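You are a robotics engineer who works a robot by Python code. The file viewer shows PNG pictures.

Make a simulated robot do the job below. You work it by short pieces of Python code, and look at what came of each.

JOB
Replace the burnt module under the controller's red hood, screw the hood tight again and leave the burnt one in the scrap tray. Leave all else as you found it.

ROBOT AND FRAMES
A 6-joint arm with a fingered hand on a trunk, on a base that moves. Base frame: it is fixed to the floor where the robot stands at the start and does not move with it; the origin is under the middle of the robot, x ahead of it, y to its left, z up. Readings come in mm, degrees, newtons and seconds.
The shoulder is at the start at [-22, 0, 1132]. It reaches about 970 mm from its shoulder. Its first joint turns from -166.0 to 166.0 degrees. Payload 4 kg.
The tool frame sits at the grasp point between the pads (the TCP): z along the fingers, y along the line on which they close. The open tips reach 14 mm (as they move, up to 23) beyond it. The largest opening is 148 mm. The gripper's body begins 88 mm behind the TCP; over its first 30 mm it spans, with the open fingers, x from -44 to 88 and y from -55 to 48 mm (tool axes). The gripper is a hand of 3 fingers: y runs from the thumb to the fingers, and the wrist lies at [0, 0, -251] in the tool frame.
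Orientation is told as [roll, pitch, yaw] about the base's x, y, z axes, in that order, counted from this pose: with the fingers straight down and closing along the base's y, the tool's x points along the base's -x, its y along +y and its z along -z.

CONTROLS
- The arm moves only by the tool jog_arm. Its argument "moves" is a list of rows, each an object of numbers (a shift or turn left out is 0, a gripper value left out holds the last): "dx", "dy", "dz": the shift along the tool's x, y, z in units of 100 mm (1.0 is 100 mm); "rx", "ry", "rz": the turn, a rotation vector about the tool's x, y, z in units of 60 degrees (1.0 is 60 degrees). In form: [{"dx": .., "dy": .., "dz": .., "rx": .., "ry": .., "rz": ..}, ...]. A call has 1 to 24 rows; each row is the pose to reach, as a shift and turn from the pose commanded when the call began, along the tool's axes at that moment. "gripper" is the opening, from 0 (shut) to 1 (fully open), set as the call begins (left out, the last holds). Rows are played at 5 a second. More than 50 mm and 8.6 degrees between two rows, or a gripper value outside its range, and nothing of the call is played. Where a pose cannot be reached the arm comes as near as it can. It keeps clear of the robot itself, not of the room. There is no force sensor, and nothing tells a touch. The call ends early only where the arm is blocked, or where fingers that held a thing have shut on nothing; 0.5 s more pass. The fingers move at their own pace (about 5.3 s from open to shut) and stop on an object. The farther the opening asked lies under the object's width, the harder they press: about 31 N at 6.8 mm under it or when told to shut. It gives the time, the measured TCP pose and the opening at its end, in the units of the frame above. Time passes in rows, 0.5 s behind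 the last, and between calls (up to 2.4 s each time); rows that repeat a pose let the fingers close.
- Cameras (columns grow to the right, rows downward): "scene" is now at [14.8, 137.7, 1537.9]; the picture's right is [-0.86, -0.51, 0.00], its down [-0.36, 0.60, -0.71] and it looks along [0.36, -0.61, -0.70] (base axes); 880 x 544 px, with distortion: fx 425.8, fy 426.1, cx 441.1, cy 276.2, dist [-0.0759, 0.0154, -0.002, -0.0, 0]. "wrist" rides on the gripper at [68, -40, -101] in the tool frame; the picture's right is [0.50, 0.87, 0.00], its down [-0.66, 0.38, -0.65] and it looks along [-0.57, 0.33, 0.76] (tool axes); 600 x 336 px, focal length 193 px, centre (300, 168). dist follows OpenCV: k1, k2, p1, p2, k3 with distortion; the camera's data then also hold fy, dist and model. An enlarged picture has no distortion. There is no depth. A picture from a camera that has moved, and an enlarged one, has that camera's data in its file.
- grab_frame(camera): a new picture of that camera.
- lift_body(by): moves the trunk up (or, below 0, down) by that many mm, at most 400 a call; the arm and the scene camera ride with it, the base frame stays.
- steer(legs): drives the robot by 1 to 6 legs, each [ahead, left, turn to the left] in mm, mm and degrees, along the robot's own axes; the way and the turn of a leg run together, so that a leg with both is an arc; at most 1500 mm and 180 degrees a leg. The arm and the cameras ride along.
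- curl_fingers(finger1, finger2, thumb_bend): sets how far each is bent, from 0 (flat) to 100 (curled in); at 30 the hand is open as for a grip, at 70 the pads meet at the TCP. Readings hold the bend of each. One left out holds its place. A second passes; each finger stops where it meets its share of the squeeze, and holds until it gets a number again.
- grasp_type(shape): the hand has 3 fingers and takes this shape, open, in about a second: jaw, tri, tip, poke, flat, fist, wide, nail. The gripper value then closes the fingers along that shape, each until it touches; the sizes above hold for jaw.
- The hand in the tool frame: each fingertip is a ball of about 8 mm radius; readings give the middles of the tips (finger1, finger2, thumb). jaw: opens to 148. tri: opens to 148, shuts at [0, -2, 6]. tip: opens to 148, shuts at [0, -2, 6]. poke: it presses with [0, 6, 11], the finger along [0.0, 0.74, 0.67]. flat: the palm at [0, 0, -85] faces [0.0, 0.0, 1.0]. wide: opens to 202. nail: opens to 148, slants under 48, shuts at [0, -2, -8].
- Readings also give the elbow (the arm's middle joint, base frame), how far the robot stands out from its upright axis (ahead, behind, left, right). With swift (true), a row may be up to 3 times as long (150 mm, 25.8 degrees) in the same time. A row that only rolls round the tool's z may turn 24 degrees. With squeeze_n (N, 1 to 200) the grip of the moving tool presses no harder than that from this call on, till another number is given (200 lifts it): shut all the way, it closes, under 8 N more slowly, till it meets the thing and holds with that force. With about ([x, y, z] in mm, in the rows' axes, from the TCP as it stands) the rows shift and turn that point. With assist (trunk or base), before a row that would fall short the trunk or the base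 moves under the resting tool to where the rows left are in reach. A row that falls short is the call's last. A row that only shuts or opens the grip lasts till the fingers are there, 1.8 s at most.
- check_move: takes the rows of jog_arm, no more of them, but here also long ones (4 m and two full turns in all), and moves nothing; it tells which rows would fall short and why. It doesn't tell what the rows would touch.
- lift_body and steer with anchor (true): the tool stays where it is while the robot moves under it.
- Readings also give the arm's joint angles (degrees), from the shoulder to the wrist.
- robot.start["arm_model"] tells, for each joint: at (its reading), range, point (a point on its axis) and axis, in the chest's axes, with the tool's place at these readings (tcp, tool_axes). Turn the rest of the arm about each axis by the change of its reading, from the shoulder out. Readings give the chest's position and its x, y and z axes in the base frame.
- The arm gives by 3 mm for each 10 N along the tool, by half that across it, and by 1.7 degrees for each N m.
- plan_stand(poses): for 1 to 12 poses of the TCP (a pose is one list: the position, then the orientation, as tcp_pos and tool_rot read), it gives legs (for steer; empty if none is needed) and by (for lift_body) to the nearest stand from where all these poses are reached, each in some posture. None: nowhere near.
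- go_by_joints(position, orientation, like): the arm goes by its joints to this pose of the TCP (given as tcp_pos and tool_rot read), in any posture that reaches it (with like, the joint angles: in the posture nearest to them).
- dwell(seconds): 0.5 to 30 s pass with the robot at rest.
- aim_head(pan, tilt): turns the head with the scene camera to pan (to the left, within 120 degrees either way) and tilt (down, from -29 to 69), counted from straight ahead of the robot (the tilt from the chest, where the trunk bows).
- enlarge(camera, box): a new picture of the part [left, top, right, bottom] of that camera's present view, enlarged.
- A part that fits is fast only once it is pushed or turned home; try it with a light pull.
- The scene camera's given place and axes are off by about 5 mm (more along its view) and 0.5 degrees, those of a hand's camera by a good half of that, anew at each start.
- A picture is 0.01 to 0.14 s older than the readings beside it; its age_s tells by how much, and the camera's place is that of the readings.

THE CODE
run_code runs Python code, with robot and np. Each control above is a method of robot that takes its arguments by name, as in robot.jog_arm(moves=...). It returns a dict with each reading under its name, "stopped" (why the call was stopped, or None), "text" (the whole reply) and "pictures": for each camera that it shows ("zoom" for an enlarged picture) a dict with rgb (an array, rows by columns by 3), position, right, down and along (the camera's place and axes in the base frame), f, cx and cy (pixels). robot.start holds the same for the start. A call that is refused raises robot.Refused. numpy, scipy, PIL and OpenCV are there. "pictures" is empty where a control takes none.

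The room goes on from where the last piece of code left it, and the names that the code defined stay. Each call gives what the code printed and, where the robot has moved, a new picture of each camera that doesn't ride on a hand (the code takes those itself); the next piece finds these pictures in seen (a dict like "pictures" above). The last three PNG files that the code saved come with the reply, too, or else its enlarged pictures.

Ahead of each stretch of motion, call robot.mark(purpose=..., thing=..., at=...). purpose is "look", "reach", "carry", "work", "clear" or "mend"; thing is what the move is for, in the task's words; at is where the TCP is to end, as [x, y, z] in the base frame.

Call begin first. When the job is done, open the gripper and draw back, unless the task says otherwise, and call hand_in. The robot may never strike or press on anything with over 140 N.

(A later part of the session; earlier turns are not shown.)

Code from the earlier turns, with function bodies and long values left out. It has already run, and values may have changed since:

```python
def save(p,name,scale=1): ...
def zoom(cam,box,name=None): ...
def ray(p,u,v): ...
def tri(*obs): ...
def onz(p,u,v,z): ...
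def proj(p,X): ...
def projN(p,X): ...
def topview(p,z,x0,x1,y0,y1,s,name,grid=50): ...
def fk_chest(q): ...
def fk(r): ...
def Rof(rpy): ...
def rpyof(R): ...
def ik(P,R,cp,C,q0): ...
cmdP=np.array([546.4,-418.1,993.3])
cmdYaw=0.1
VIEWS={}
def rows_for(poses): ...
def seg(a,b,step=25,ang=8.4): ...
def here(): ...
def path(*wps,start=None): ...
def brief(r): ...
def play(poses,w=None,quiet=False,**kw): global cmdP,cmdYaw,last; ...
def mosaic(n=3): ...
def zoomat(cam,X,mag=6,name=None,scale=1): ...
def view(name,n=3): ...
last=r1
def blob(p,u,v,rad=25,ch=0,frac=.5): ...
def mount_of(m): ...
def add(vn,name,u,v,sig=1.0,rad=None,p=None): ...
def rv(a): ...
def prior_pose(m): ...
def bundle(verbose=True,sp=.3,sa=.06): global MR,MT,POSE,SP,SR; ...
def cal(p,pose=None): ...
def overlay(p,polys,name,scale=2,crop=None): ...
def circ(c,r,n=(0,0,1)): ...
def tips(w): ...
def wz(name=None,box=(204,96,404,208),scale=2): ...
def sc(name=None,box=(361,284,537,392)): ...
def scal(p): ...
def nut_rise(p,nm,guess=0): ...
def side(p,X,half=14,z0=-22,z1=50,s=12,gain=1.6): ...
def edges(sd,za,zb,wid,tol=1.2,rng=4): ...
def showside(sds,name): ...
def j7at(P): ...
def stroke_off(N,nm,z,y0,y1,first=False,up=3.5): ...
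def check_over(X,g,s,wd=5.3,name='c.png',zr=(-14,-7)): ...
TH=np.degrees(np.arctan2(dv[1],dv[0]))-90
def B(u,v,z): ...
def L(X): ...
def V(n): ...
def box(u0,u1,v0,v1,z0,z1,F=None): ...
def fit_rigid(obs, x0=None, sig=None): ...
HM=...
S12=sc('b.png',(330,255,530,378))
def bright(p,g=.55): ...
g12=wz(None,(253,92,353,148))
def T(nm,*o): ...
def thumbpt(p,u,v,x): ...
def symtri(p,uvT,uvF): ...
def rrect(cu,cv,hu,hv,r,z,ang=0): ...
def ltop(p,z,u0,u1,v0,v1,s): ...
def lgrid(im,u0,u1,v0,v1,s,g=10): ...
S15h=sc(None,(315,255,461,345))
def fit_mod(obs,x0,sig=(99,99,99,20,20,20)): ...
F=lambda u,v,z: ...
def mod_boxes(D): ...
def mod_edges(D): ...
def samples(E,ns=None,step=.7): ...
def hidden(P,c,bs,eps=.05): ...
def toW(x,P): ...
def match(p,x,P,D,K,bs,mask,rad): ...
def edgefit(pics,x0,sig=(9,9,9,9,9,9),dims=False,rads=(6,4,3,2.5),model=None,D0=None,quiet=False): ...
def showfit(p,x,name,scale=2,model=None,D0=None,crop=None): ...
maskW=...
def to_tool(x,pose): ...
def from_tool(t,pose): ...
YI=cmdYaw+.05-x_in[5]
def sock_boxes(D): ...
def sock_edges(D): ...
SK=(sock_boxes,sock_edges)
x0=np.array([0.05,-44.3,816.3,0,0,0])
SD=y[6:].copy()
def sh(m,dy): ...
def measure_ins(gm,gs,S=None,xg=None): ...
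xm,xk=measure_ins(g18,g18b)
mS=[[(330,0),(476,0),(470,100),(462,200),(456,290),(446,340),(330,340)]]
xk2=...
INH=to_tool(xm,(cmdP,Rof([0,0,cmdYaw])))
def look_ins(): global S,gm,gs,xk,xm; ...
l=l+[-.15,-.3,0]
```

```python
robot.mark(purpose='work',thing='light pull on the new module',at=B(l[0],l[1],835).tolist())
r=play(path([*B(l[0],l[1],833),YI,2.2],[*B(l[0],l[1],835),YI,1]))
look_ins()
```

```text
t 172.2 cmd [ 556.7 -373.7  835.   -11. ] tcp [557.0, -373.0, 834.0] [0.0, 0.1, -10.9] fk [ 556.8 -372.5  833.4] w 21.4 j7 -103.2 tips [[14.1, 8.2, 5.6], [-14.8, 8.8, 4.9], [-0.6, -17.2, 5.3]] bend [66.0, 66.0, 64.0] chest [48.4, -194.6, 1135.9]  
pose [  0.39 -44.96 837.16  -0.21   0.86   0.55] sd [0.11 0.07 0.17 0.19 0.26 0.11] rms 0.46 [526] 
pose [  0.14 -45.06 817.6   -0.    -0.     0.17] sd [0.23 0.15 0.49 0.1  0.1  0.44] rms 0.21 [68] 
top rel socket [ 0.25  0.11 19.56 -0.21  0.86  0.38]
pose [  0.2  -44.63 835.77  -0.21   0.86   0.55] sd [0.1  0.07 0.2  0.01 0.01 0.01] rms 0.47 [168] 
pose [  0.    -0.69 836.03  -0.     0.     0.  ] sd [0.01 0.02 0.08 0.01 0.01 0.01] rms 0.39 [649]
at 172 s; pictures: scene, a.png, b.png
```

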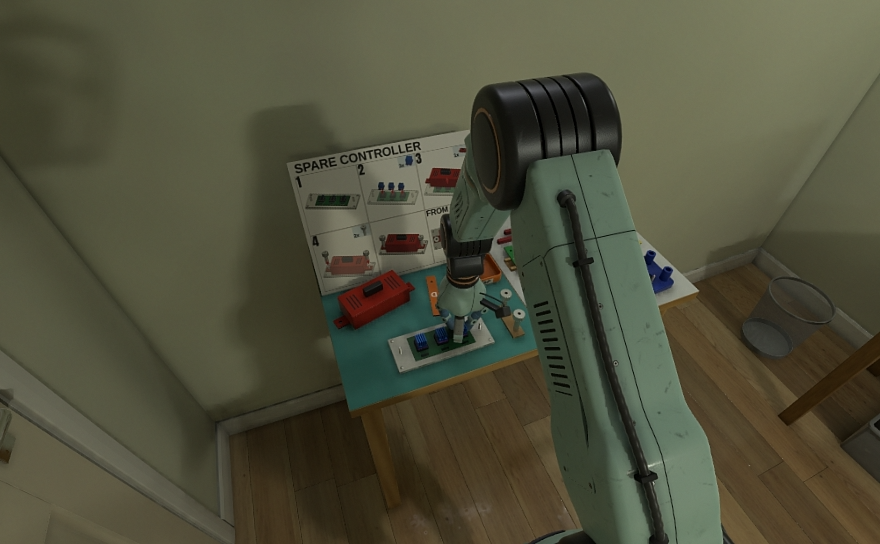

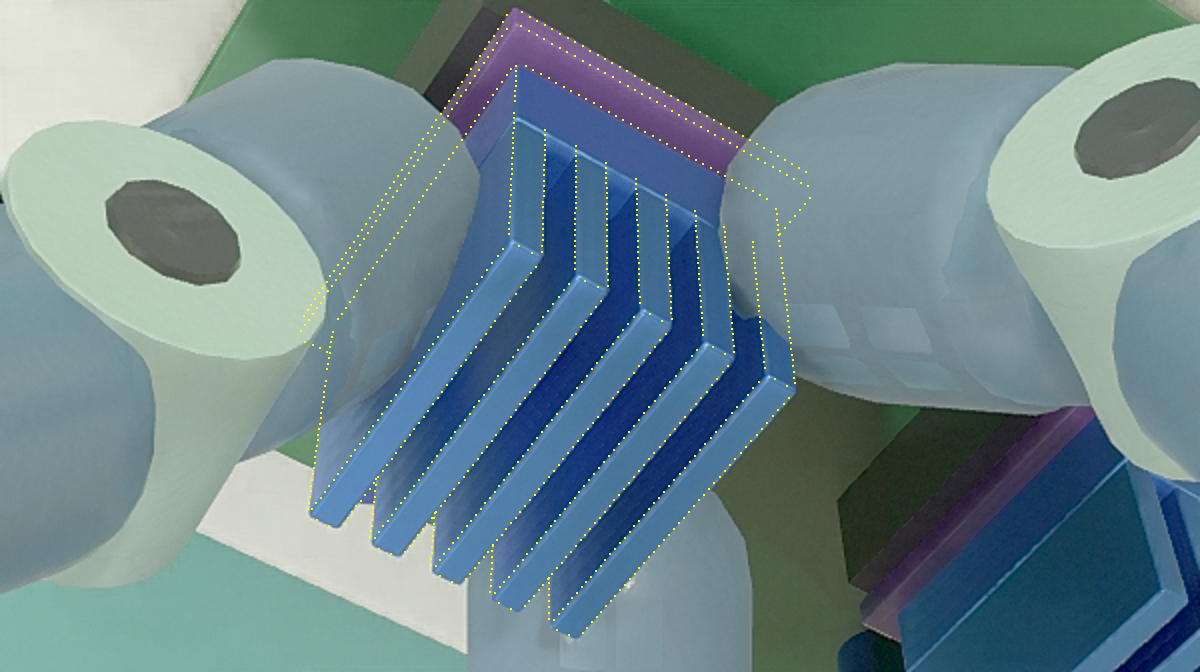

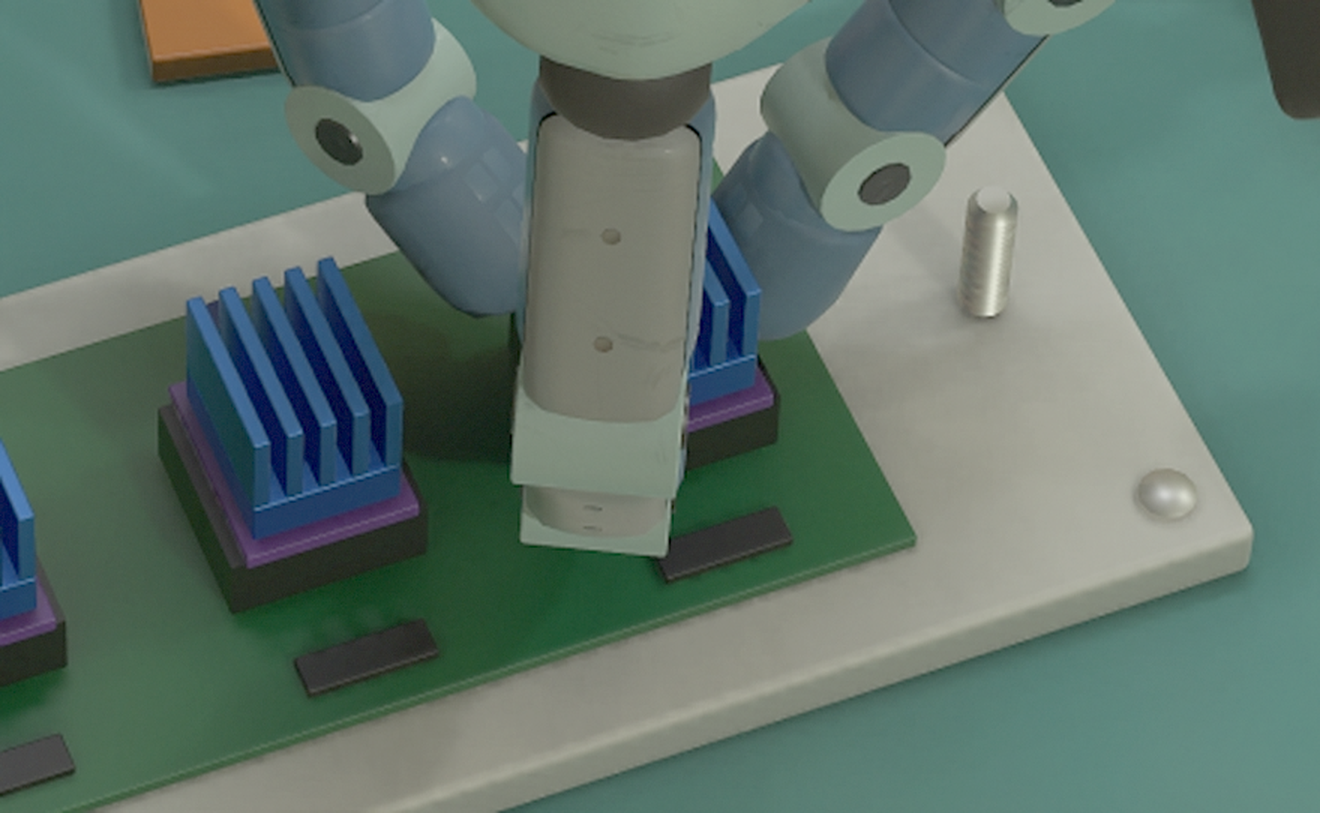

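```python
HD=np.array([34.9,70.8,43.8,14,101,3.0,7,22,19.5])
def hood_boxes(D): return [(-D[0],D[0],-D[1],D[1],0,D[2]),(-D[3],D[3],-D[4],D[4],0,D[5]),(-D[6],D[6],-D[7],D[7],D[2],D[2]+D[8])]
def hood_edges(D):
    E=[]
    for i,(a,b,c,d,e,f) in enumerate(hood_boxes(D)[:2]):
        cs=[(a,c),(b,c),(b,d),(a,d)]
        for j in range(4):
            p,q=cs[j],cs[(j+1)%4];E+=[([*p,f],[*q,f]),([*p,e],[*q,e])]
            if i==0: E.append(([*p,e],[*p,f]))
    for v in(-56,-48,-40,40,48,56):
        cs=[(-19,v-1.75),(19,v-1.75),(19,v+1.75),(-19,v+1.75)]
        for j in(1,3,0,2): E.append(([*cs[j],D[2]],[*cs[(j+1)%4],D[2]]))
    return E
HK=(hood_boxes,hood_edges)
s=scal(S12);q=V('v16')
x,res=fit_rigid([(s,HM['fL'],34,184),(s,HM['nL'],102,272),(s,HM['nR'],350,138),(s,HM['fR'],276,65),(s,HM['bL'],114,326),(s,HM['bR'],354,198),(q,HM['nR'],273,540),(q,HM['bR'],379,447),(q,HM['bL'],809,527),(q,HM['fL'],769,730),(q,HM['fR'],360,678)],np.array([148,99,-8,0,0,15.]))
print(x,res)
xh=x.copy();xh[2]+=805
y=edgefit([(scal(S15h),None)],xh,(9,9,.01,.01,.01,9),dims=True,model=HK,D0=HD,rads=(4,3,2))
showfit(scal(S15h),y[:6],'a.png',1.5,model=HK,D0=y[6:])
```

```text
[149.1 101.5  -8.1  -0.    0.2  15.8] [-0.3 -1.7 -0.8 -1.4 -0.7  3.3  0.1 -1.5 -0.1  0.8 -0.7  0.2 -2.2  0.9
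  1.7 -0.2 -0.6 -2.1 -0.5 -0.7  0.9  0.3]
pose [148.53 101.5  796.89  -0.01   0.18  15.68] sd [0.08 0.03 0.01 0.01 0.01 0.04] rms 0.48 [1942] [ 34.91  71.03  43.47  12.91 100.01   3.48   7.    22.    19.5 ]
at 172 s; pictures: a.png
```

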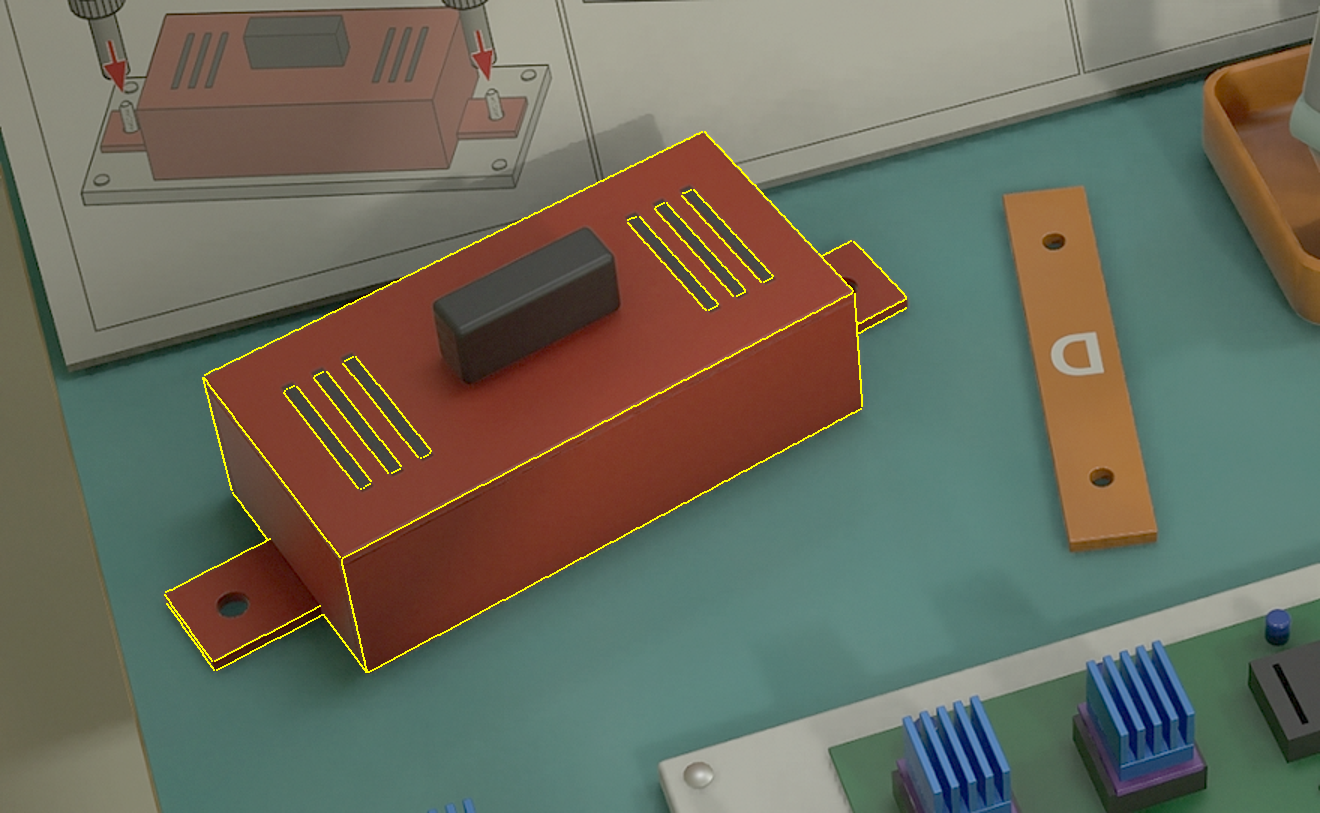

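```python
HD=y[6:].copy();xh=np.array([148.8,101.5,796.9,0,0,15.7])
robot.mark(purpose='clear',thing='new module in its socket',at=B(l[0],l[1],868).tolist())
r=play([np.r_[B(l[0],l[1],833.6),YI]]*3+path([*B(l[0],l[1],868),YI,12],start=[*B(l[0],l[1],833.6),YI]),w=42)
g19=wz(None,(253,95,353,151));save(bright(g19),'a.png',2)
hp=xh[:3]+rv(xh[3:])@[5,0,0];YG=TH+xh[5]-90
robot.mark(purpose='reach',thing="red hood's handle",at=B(hp[0],hp[1],859.3).tolist())
r=play(path([*B(18,-25,888),YI-8.4,35],[*B(hp[0]-12,hp[1]-10,898),YG+6,30],[*B(hp[0],hp[1],885),YG,25]))
m=view('v20');save(m,'b.png');S20=sc('c.png',(315,240,491,348))
```

```text
t 173.8 cmd [ 556.7 -373.7  868.   -11. ] tcp [556.5, -374.0, 868.4] [-0.1, 0.1, -11.0] fk [ 556.8 -373.6  868.8] w 44.4 j7 -102.8 tips [[25.2, 15.1, 5.3], [-24.8, 14.7, 5.1], [0.6, -28.6, 4.3]] bend [58.0, 59.0, 58.0] chest [47.9, -194.8, 1136.0]  
t 176.3 cmd [ 741.  -269.9  885.   -88. ] tcp [740.7, -269.0, 885.0] [-0.1, 0.2, -88.1] fk [ 741.1 -269.1  884.9] w 44.4 j7 -9.0 tips [[25.2, 15.1, 5.3], [-24.8, 14.7, 5.1], [0.6, -28.6, 4.3]] bend [58.0, 59.0, 58.0] chest [48.1, -194.9, 1136.0]
at 176 s; pictures: scene, a.png, b.png, c.png
```

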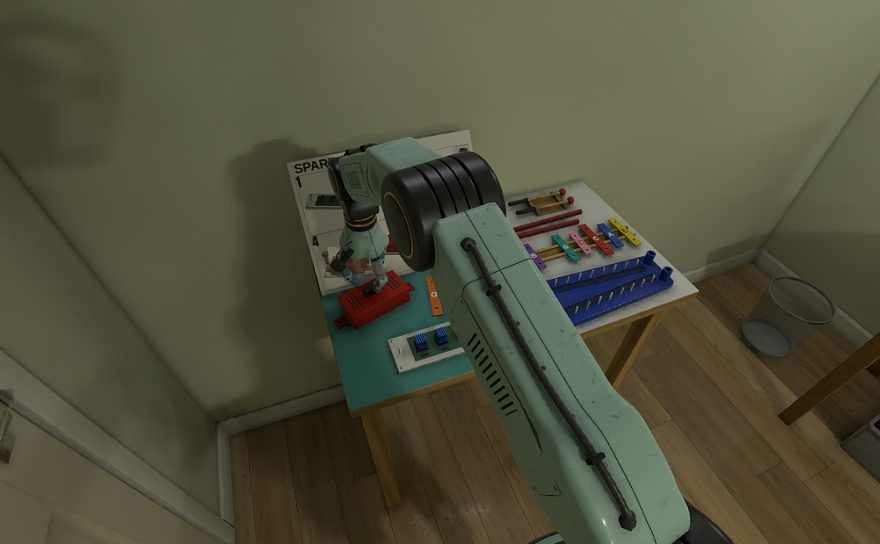

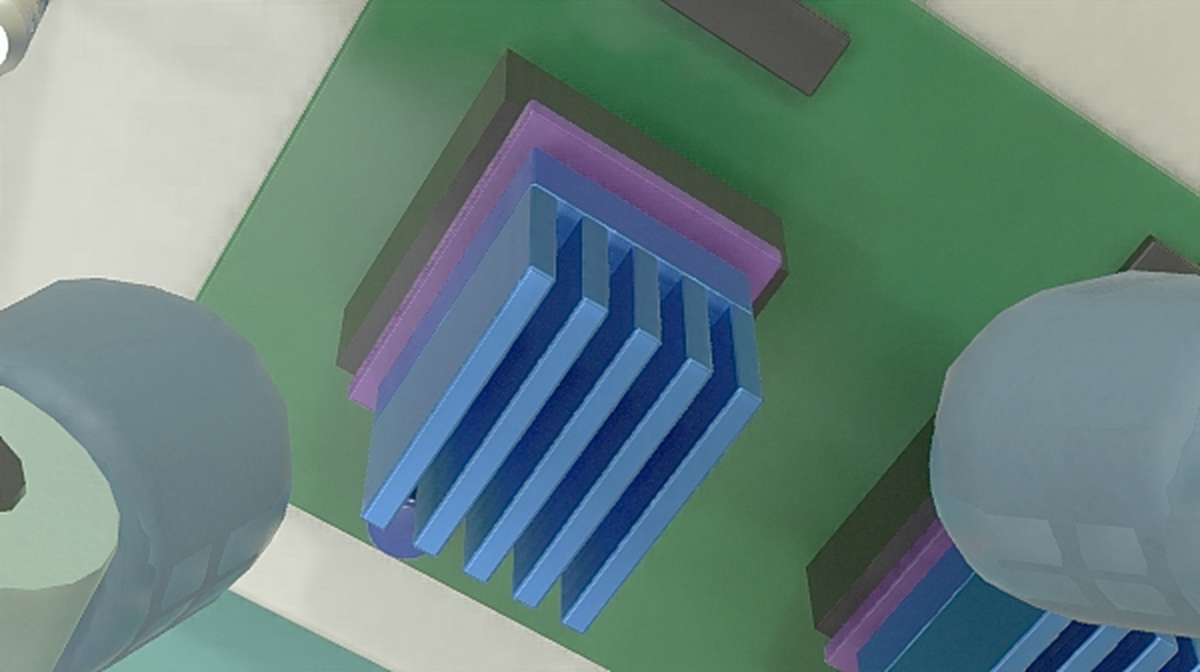

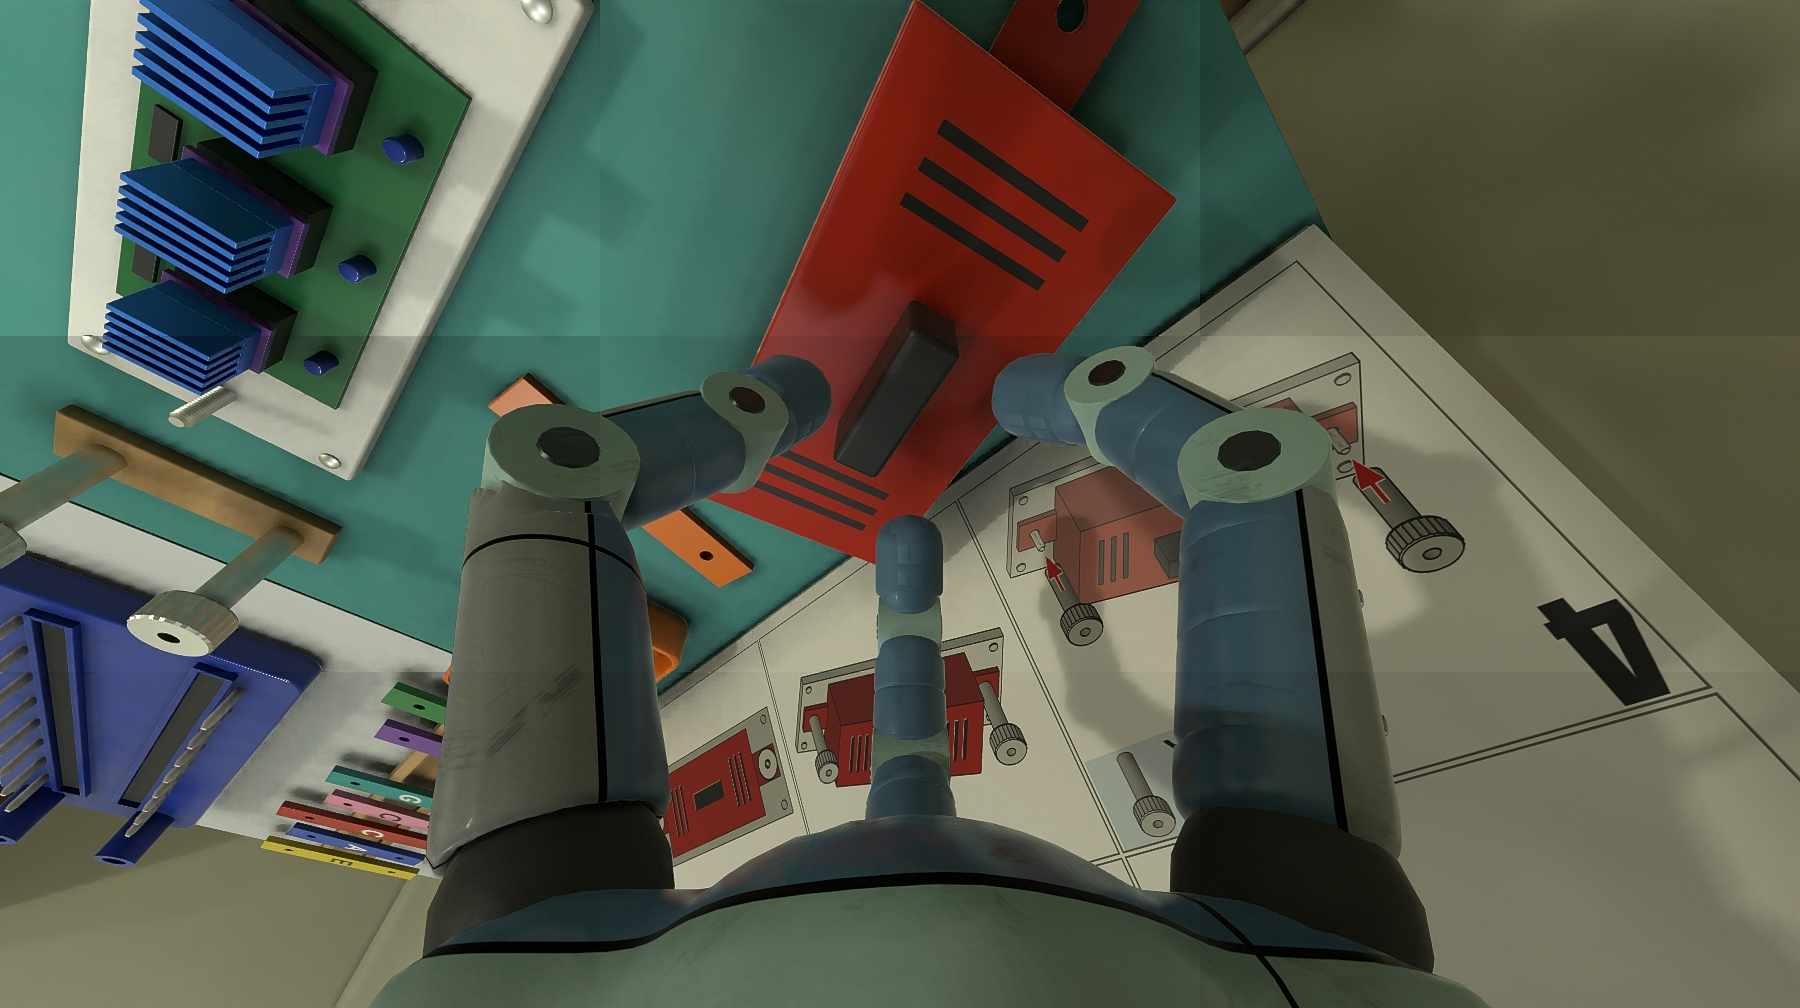

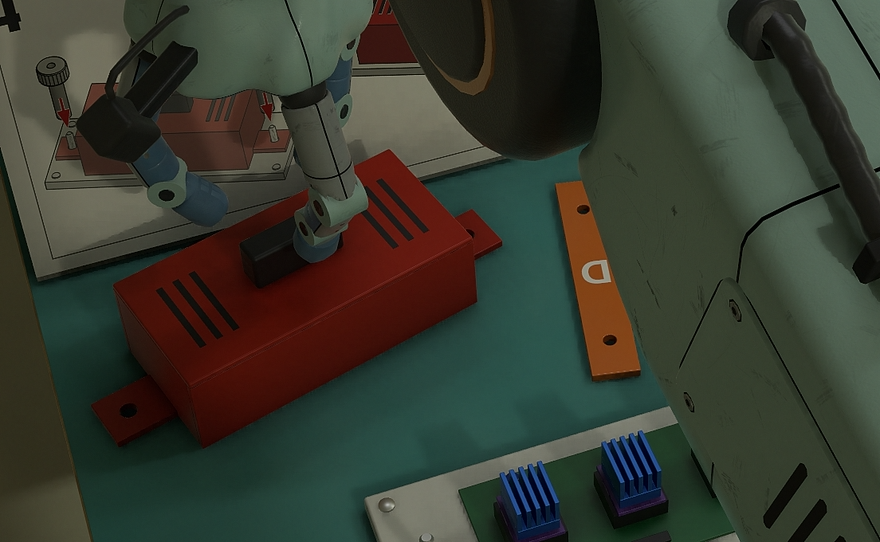

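```python
xm=edgefit([(cal(g19),None)],[0.1,-44.5,835.8,0,0,0]);xk=edgefit([(cal(g19),[[(262,46),(396,128),(385,205),(290,320),(170,200)]])],x0-[0,.2,.4,0,0,0],(2,2,.5,.1,.1,9),model=SK,D0=SD)
with np.printoptions(precision=2): print('new',xm-xk)
xm=edgefit([(bright(cal(g12,POSE['v12']),.6),None)],[0.1,-44.2,836.2,0,0,0]);xk=edgefit([(cal(g12,POSE['v12']),[[(280,55),(410,130),(403,205),(315,322),(193,208)]])],x0,(2,2,.5,.1,.1,9),model=SK,D0=SD)
with np.printoptions(precision=2): print('burnt was',xm-xk)
def hood_edges(D):
    E=[]
    for i,(a,b,c,d,e,f) in enumerate(hood_boxes(D)[:2]):
        cs=[(a,c),(b,c),(b,d),(a,d)]
        for j in range(4):
            p,q=cs[j],cs[(j+1)%4];E+=[([*p,f],[*q,f]),([*p,e],[*q,e])]
            if i==0: E.append(([*p,e],[*p,f]))
    for v in(-56,-48,-40,40,48,56):
        cs=[(-20,v-1.6),(20,v-1.6),(20,v+1.6),(-20,v+1.6)]
        for j in(1,3,0,2): E.append(([*cs[j],D[2]+.2],[*cs[(j+1)%4],D[2]+.2]))
    return E
HK=(hood_boxes,hood_edges)
maskF=[[(400,1008),(470,400),(690,385),(740,345),(850,345),(905,400),(880,470),(700,560),(700,1008)],[(1450,1008),(1350,400),(1150,335),(1000,345),(930,400),(950,480),(1120,560),(1120,1008)],[(865,1008),(865,490),(955,490),(965,1008)]]
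xw=edgefit([(cal(VIEWS['v20']),maskF)],xh,(9,9,.3,.1,.1,9),model=HK,D0=HD,rads=(5,3,2))
xs_=edgefit([(scal(S20),[[(70,0),(380,0),(372,225),(330,270),(180,235),(70,140)]])],xh,(9,9,.01,.1,.1,9),model=HK,D0=HD,rads=(3,2))
showfit(cal(VIEWS['v20']),xw,'a.png',1.5,model=HK,D0=HD,crop=(600,0,1300,620))
```

```text
pose [  0.95 -44.   834.98  -0.01   0.27   0.55] sd [0.11 0.08 0.24 0.14 0.24 0.11] rms 0.46 [670] 
pose [  0.74 -44.12 815.79   0.     0.     0.16] sd [0.17 0.09 0.43 0.1  0.1  0.22] rms 0.19 [132] 
new [ 0.2   0.12 19.19 -0.02  0.27  0.38]
pose [  0.47 -44.2  835.86  -0.05   0.35   0.36] sd [0.12 0.08 0.25 0.15 0.28 0.11] rms 0.34 [659] 
pose [  0.21 -44.32 816.14  -0.     0.     0.14] sd [0.15 0.08 0.4  0.1  0.1  0.21] rms 0.17 [136] 
burnt was [ 0.25  0.13 19.73 -0.05  0.35  0.22]
pose [149.27 100.66 797.73  -0.03  -0.3   15.76] sd [0.05 0.06 0.1  0.07 0.07 0.05] rms 0.61 [973] 
pose [148.69 101.53 796.9    0.02  -0.04  15.75] sd [0.06 0.05 0.01 0.06 0.07 0.06] rms 0.31 [1767]
at 176 s; pictures: a.png
```

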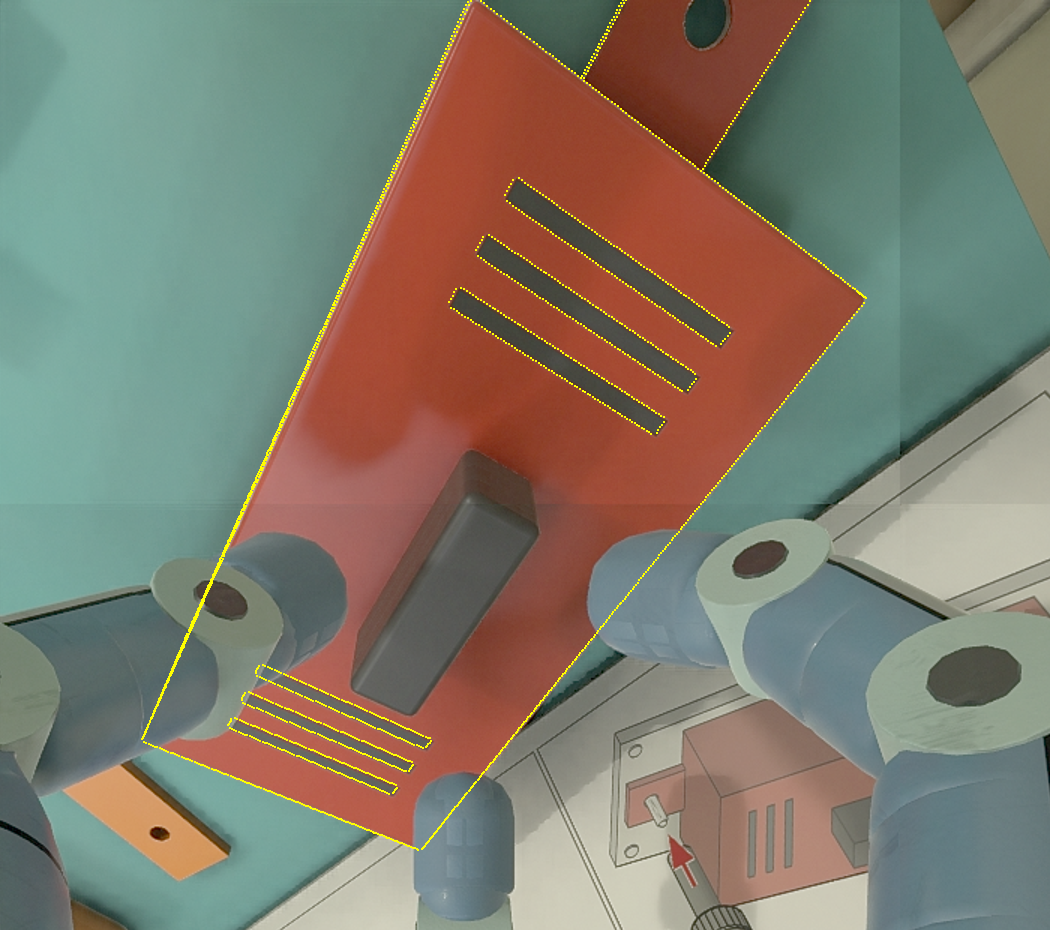

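```python
hp=np.array([149.3,100.8,0])+rv(xh[3:])@[4.6,0,0]
r=play(path([*B(hp[0],hp[1],872),YG,13],[*B(hp[0],hp[1],859.6),YG,6.5]))
r=play([here()],w=17)
m=view('v21');save(m,'a.png');S21=sc('b.png',(315,240,491,348))
xw=edgefit([(cal(m),maskF)],xw,(9,9,9,9,9,9),model=HK,D0=HD,rads=(10,7,5,3,2))
```

```text
t 177.5 cmd [ 740.9 -270.7  859.6  -88. ] tcp [740.4, -270.4, 860.8] [-0.1, 0.1, -87.9] fk [ 740.8 -270.3  859.9] w 44.4 j7 -9.3 tips [[25.2, 15.1, 5.3], [-24.8, 14.7, 5.1], [0.6, -28.6, 4.3]] bend [58.0, 59.0, 58.0] chest [48.0, -194.8, 1136.0]  
t 178.8 cmd [ 740.9 -270.7  859.6  -88. ] tcp [740.2, -270.7, 859.1] [-0.1, 0.1, -87.9] fk [ 740.6 -270.3  859.3] w 21.9 j7 -9.3 tips [[6.3, 7.8, 0.2], [-5.3, 7.3, 0.5], [-0.1, -15.2, 4.2]] bend [71.0, 72.0, 64.0] chest [48.1, -194.8, 1136.0]  
pose [150.3  101.14 798.9    0.11  -1.3   15.58] sd [0.06 0.07 0.08 0.07 0.07 0.05] rms 0.49 [1100]
at 179 s; pictures: scene, a.png, b.png
```

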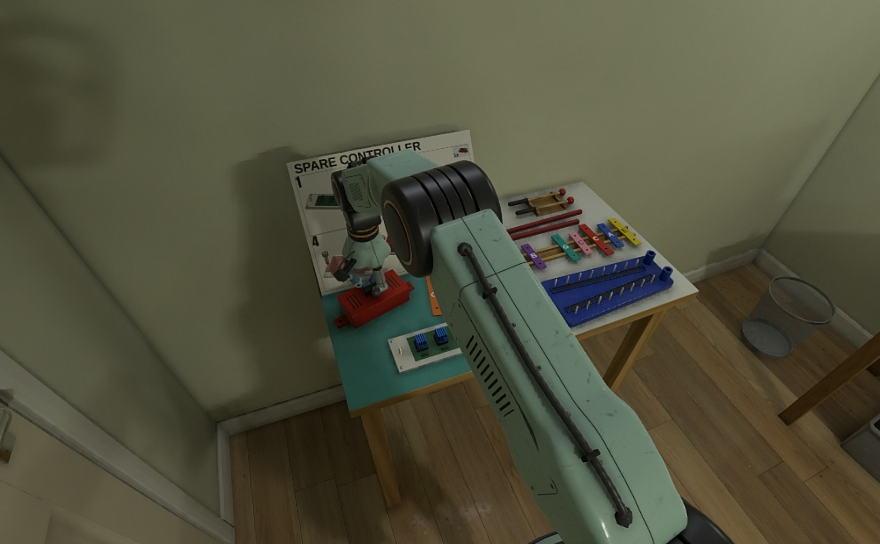

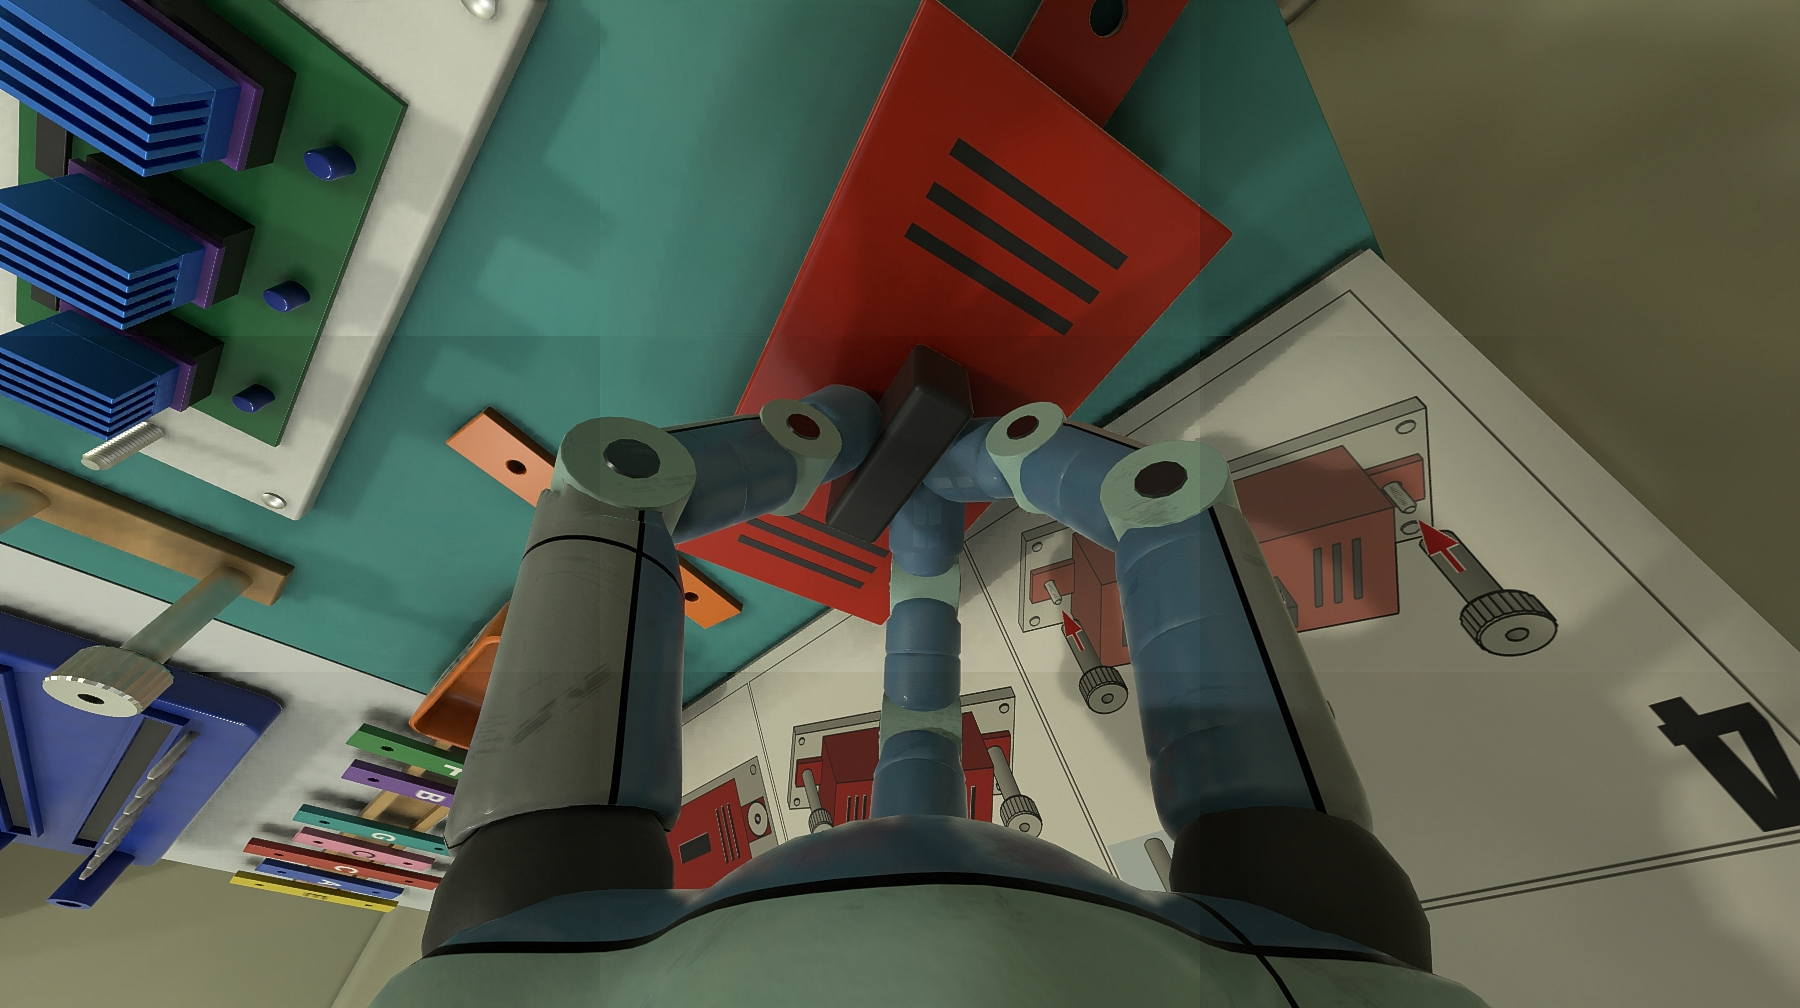

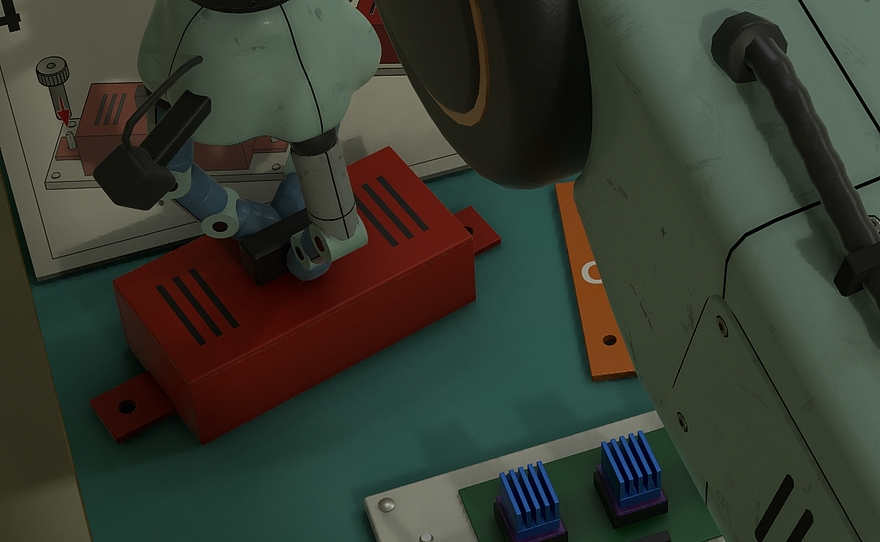

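```python
HIN=to_tool(xw,(cmdP,Rof([0,0,cmdYaw])))
robot.mark(purpose='carry',thing='red hood back onto the controller',at=B(4,0,867).tolist())
r=play(path([*B(hp[0],hp[1],875),YG,4]))
m=view('v22');save(m,'a.png');S22=sc('b.png',(315,240,491,348))
xw=edgefit([(cal(m),maskF)],from_tool(HIN,(cmdP,Rof([0,0,cmdYaw]))),(9,9,9,9,9,9),model=HK,D0=HD,rads=(10,7,5,3,2))
```

```text
t 180.1 cmd [ 740.9 -270.7  875.   -88. ] tcp [740.4, -269.7, 875.4] [-0.1, 0.1, -87.9] fk [ 741.3 -271.3  875.6] w 21.2 j7 -9.3 tips [[6.3, 7.8, 0.2], [-6.1, 7.5, 0.8], [-0.1, -16.3, 5.1]] bend [71.0, 71.0, 64.0] chest [48.1, -194.8, 1136.0]  
pose [151.02 101.18 813.64   0.08  -2.13  15.49] sd [0.13 0.06 0.08 0.07 0.13 0.06] rms 0.48 [956]
at 180 s; pictures: scene, a.png, b.png
```

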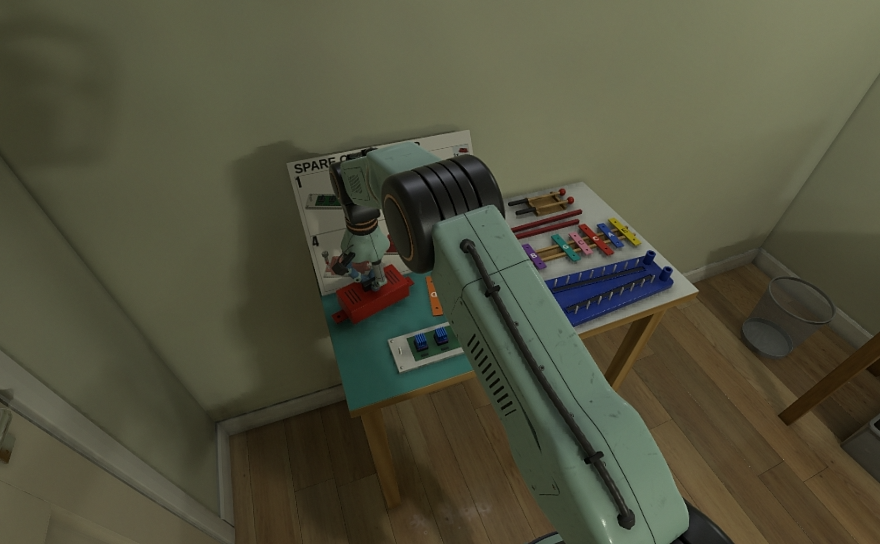

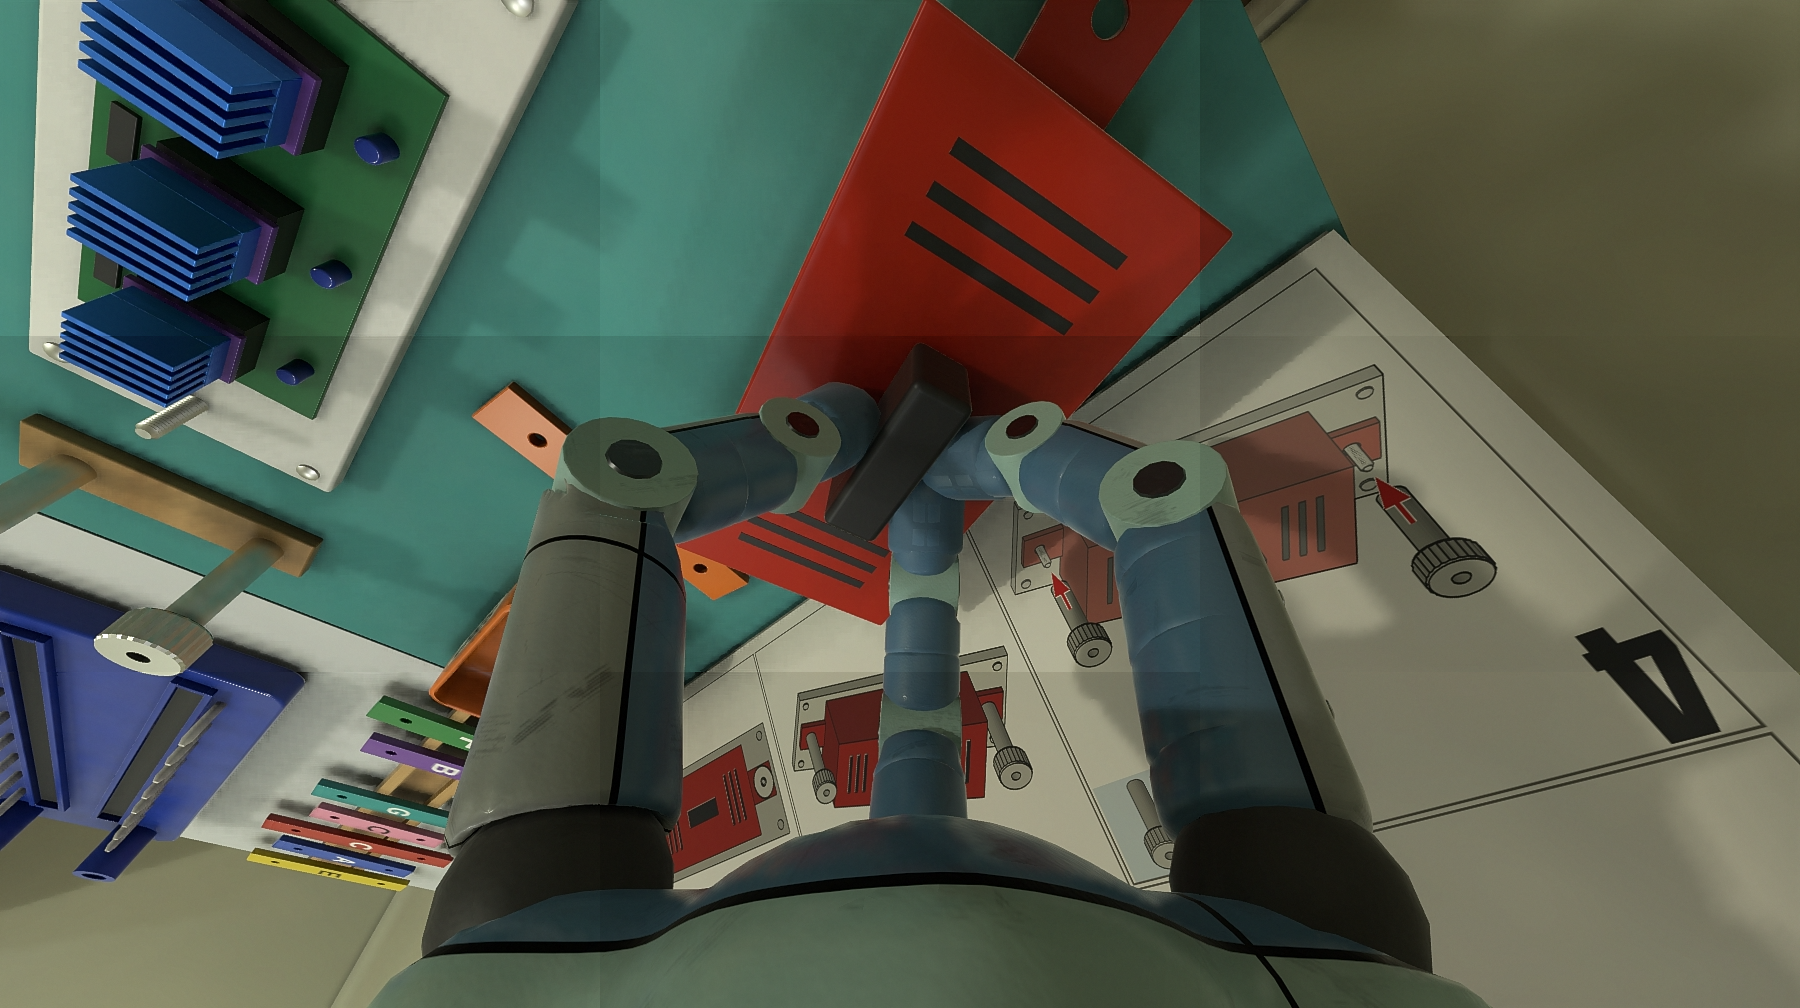

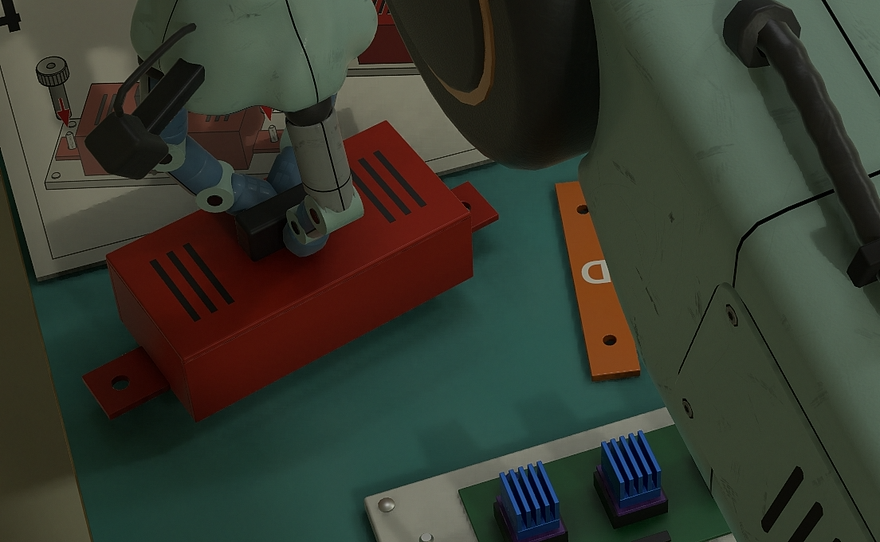

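```python
HIN=to_tool(xw,(cmdP,Rof([0,0,cmdYaw])))
YP=cmdYaw-xw[5]+.1;off=Rof([0,0,YP])@HIN[0];l=L(B(.1,-.2,828.3)-off);print(l,YP)
r=play(path([*B(hp[0]-3,hp[1]-2,903),YG,14],[*B(hp[0]-20,hp[1]-13,918),YG-2,25],[*B(l[0]+10,l[1]+6.5,918),YP+.5,23],[*B(l[0],l[1],911),YP,14],[*B(l[0],l[1],896),YP,7.5],[*B(*l),YP,3.2]))
def look_hood(nm):
    global m,S,xw,xs_,HIN
    m=view(nm);S=sc(None,(367,288,513,378))
    xw=edgefit([(cal(m),maskF)],from_tool(HIN,(cmdP,Rof([0,0,cmdYaw]))),(9,9,9,9,9,9),model=HK,D0=HD,rads=(10,7,5,3,2))
    HIN=to_tool(xw,(cmdP,Rof([0,0,cmdYaw])))
    xs_=edgefit([(scal(S),None)],xw,(9,9,.3,1,1,9),model=HK,D0=HD,rads=(5,3,2))
    save(m,'a.png');save(bright(S,.7),'b.png',1.5)
look_hood('v23')
```

```text
[  2.9  -0.1 889.7] -103.3596997415038
t 183.8 cmd [ 570.3 -334.3  889.7 -103.4] tcp [569.8, -334.3, 890.0] [0.0, -0.3, -103.5] fk [ 570.2 -334.9  890.3] w 20.9 j7 -4.5 tips [[5.0, 7.5, 1.7], [-6.1, 7.5, 0.8], [-0.1, -16.3, 5.1]] bend [71.0, 71.0, 64.0] chest [48.2, -194.9, 1136.0]  
pose [  0.76  -0.5  828.05  -0.44  -3.14  -0.21] sd [0.11 0.07 0.08 0.07 0.12 0.05] rms 0.43 [970] 
pose [  0.44  -1.37 828.91  -0.64  -3.07  -0.24] sd [0.14 0.07 0.19 0.06 0.07 0.04] rms 0.38 [1863]
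at 184 s; pictures: scene, a.png, b.png
```

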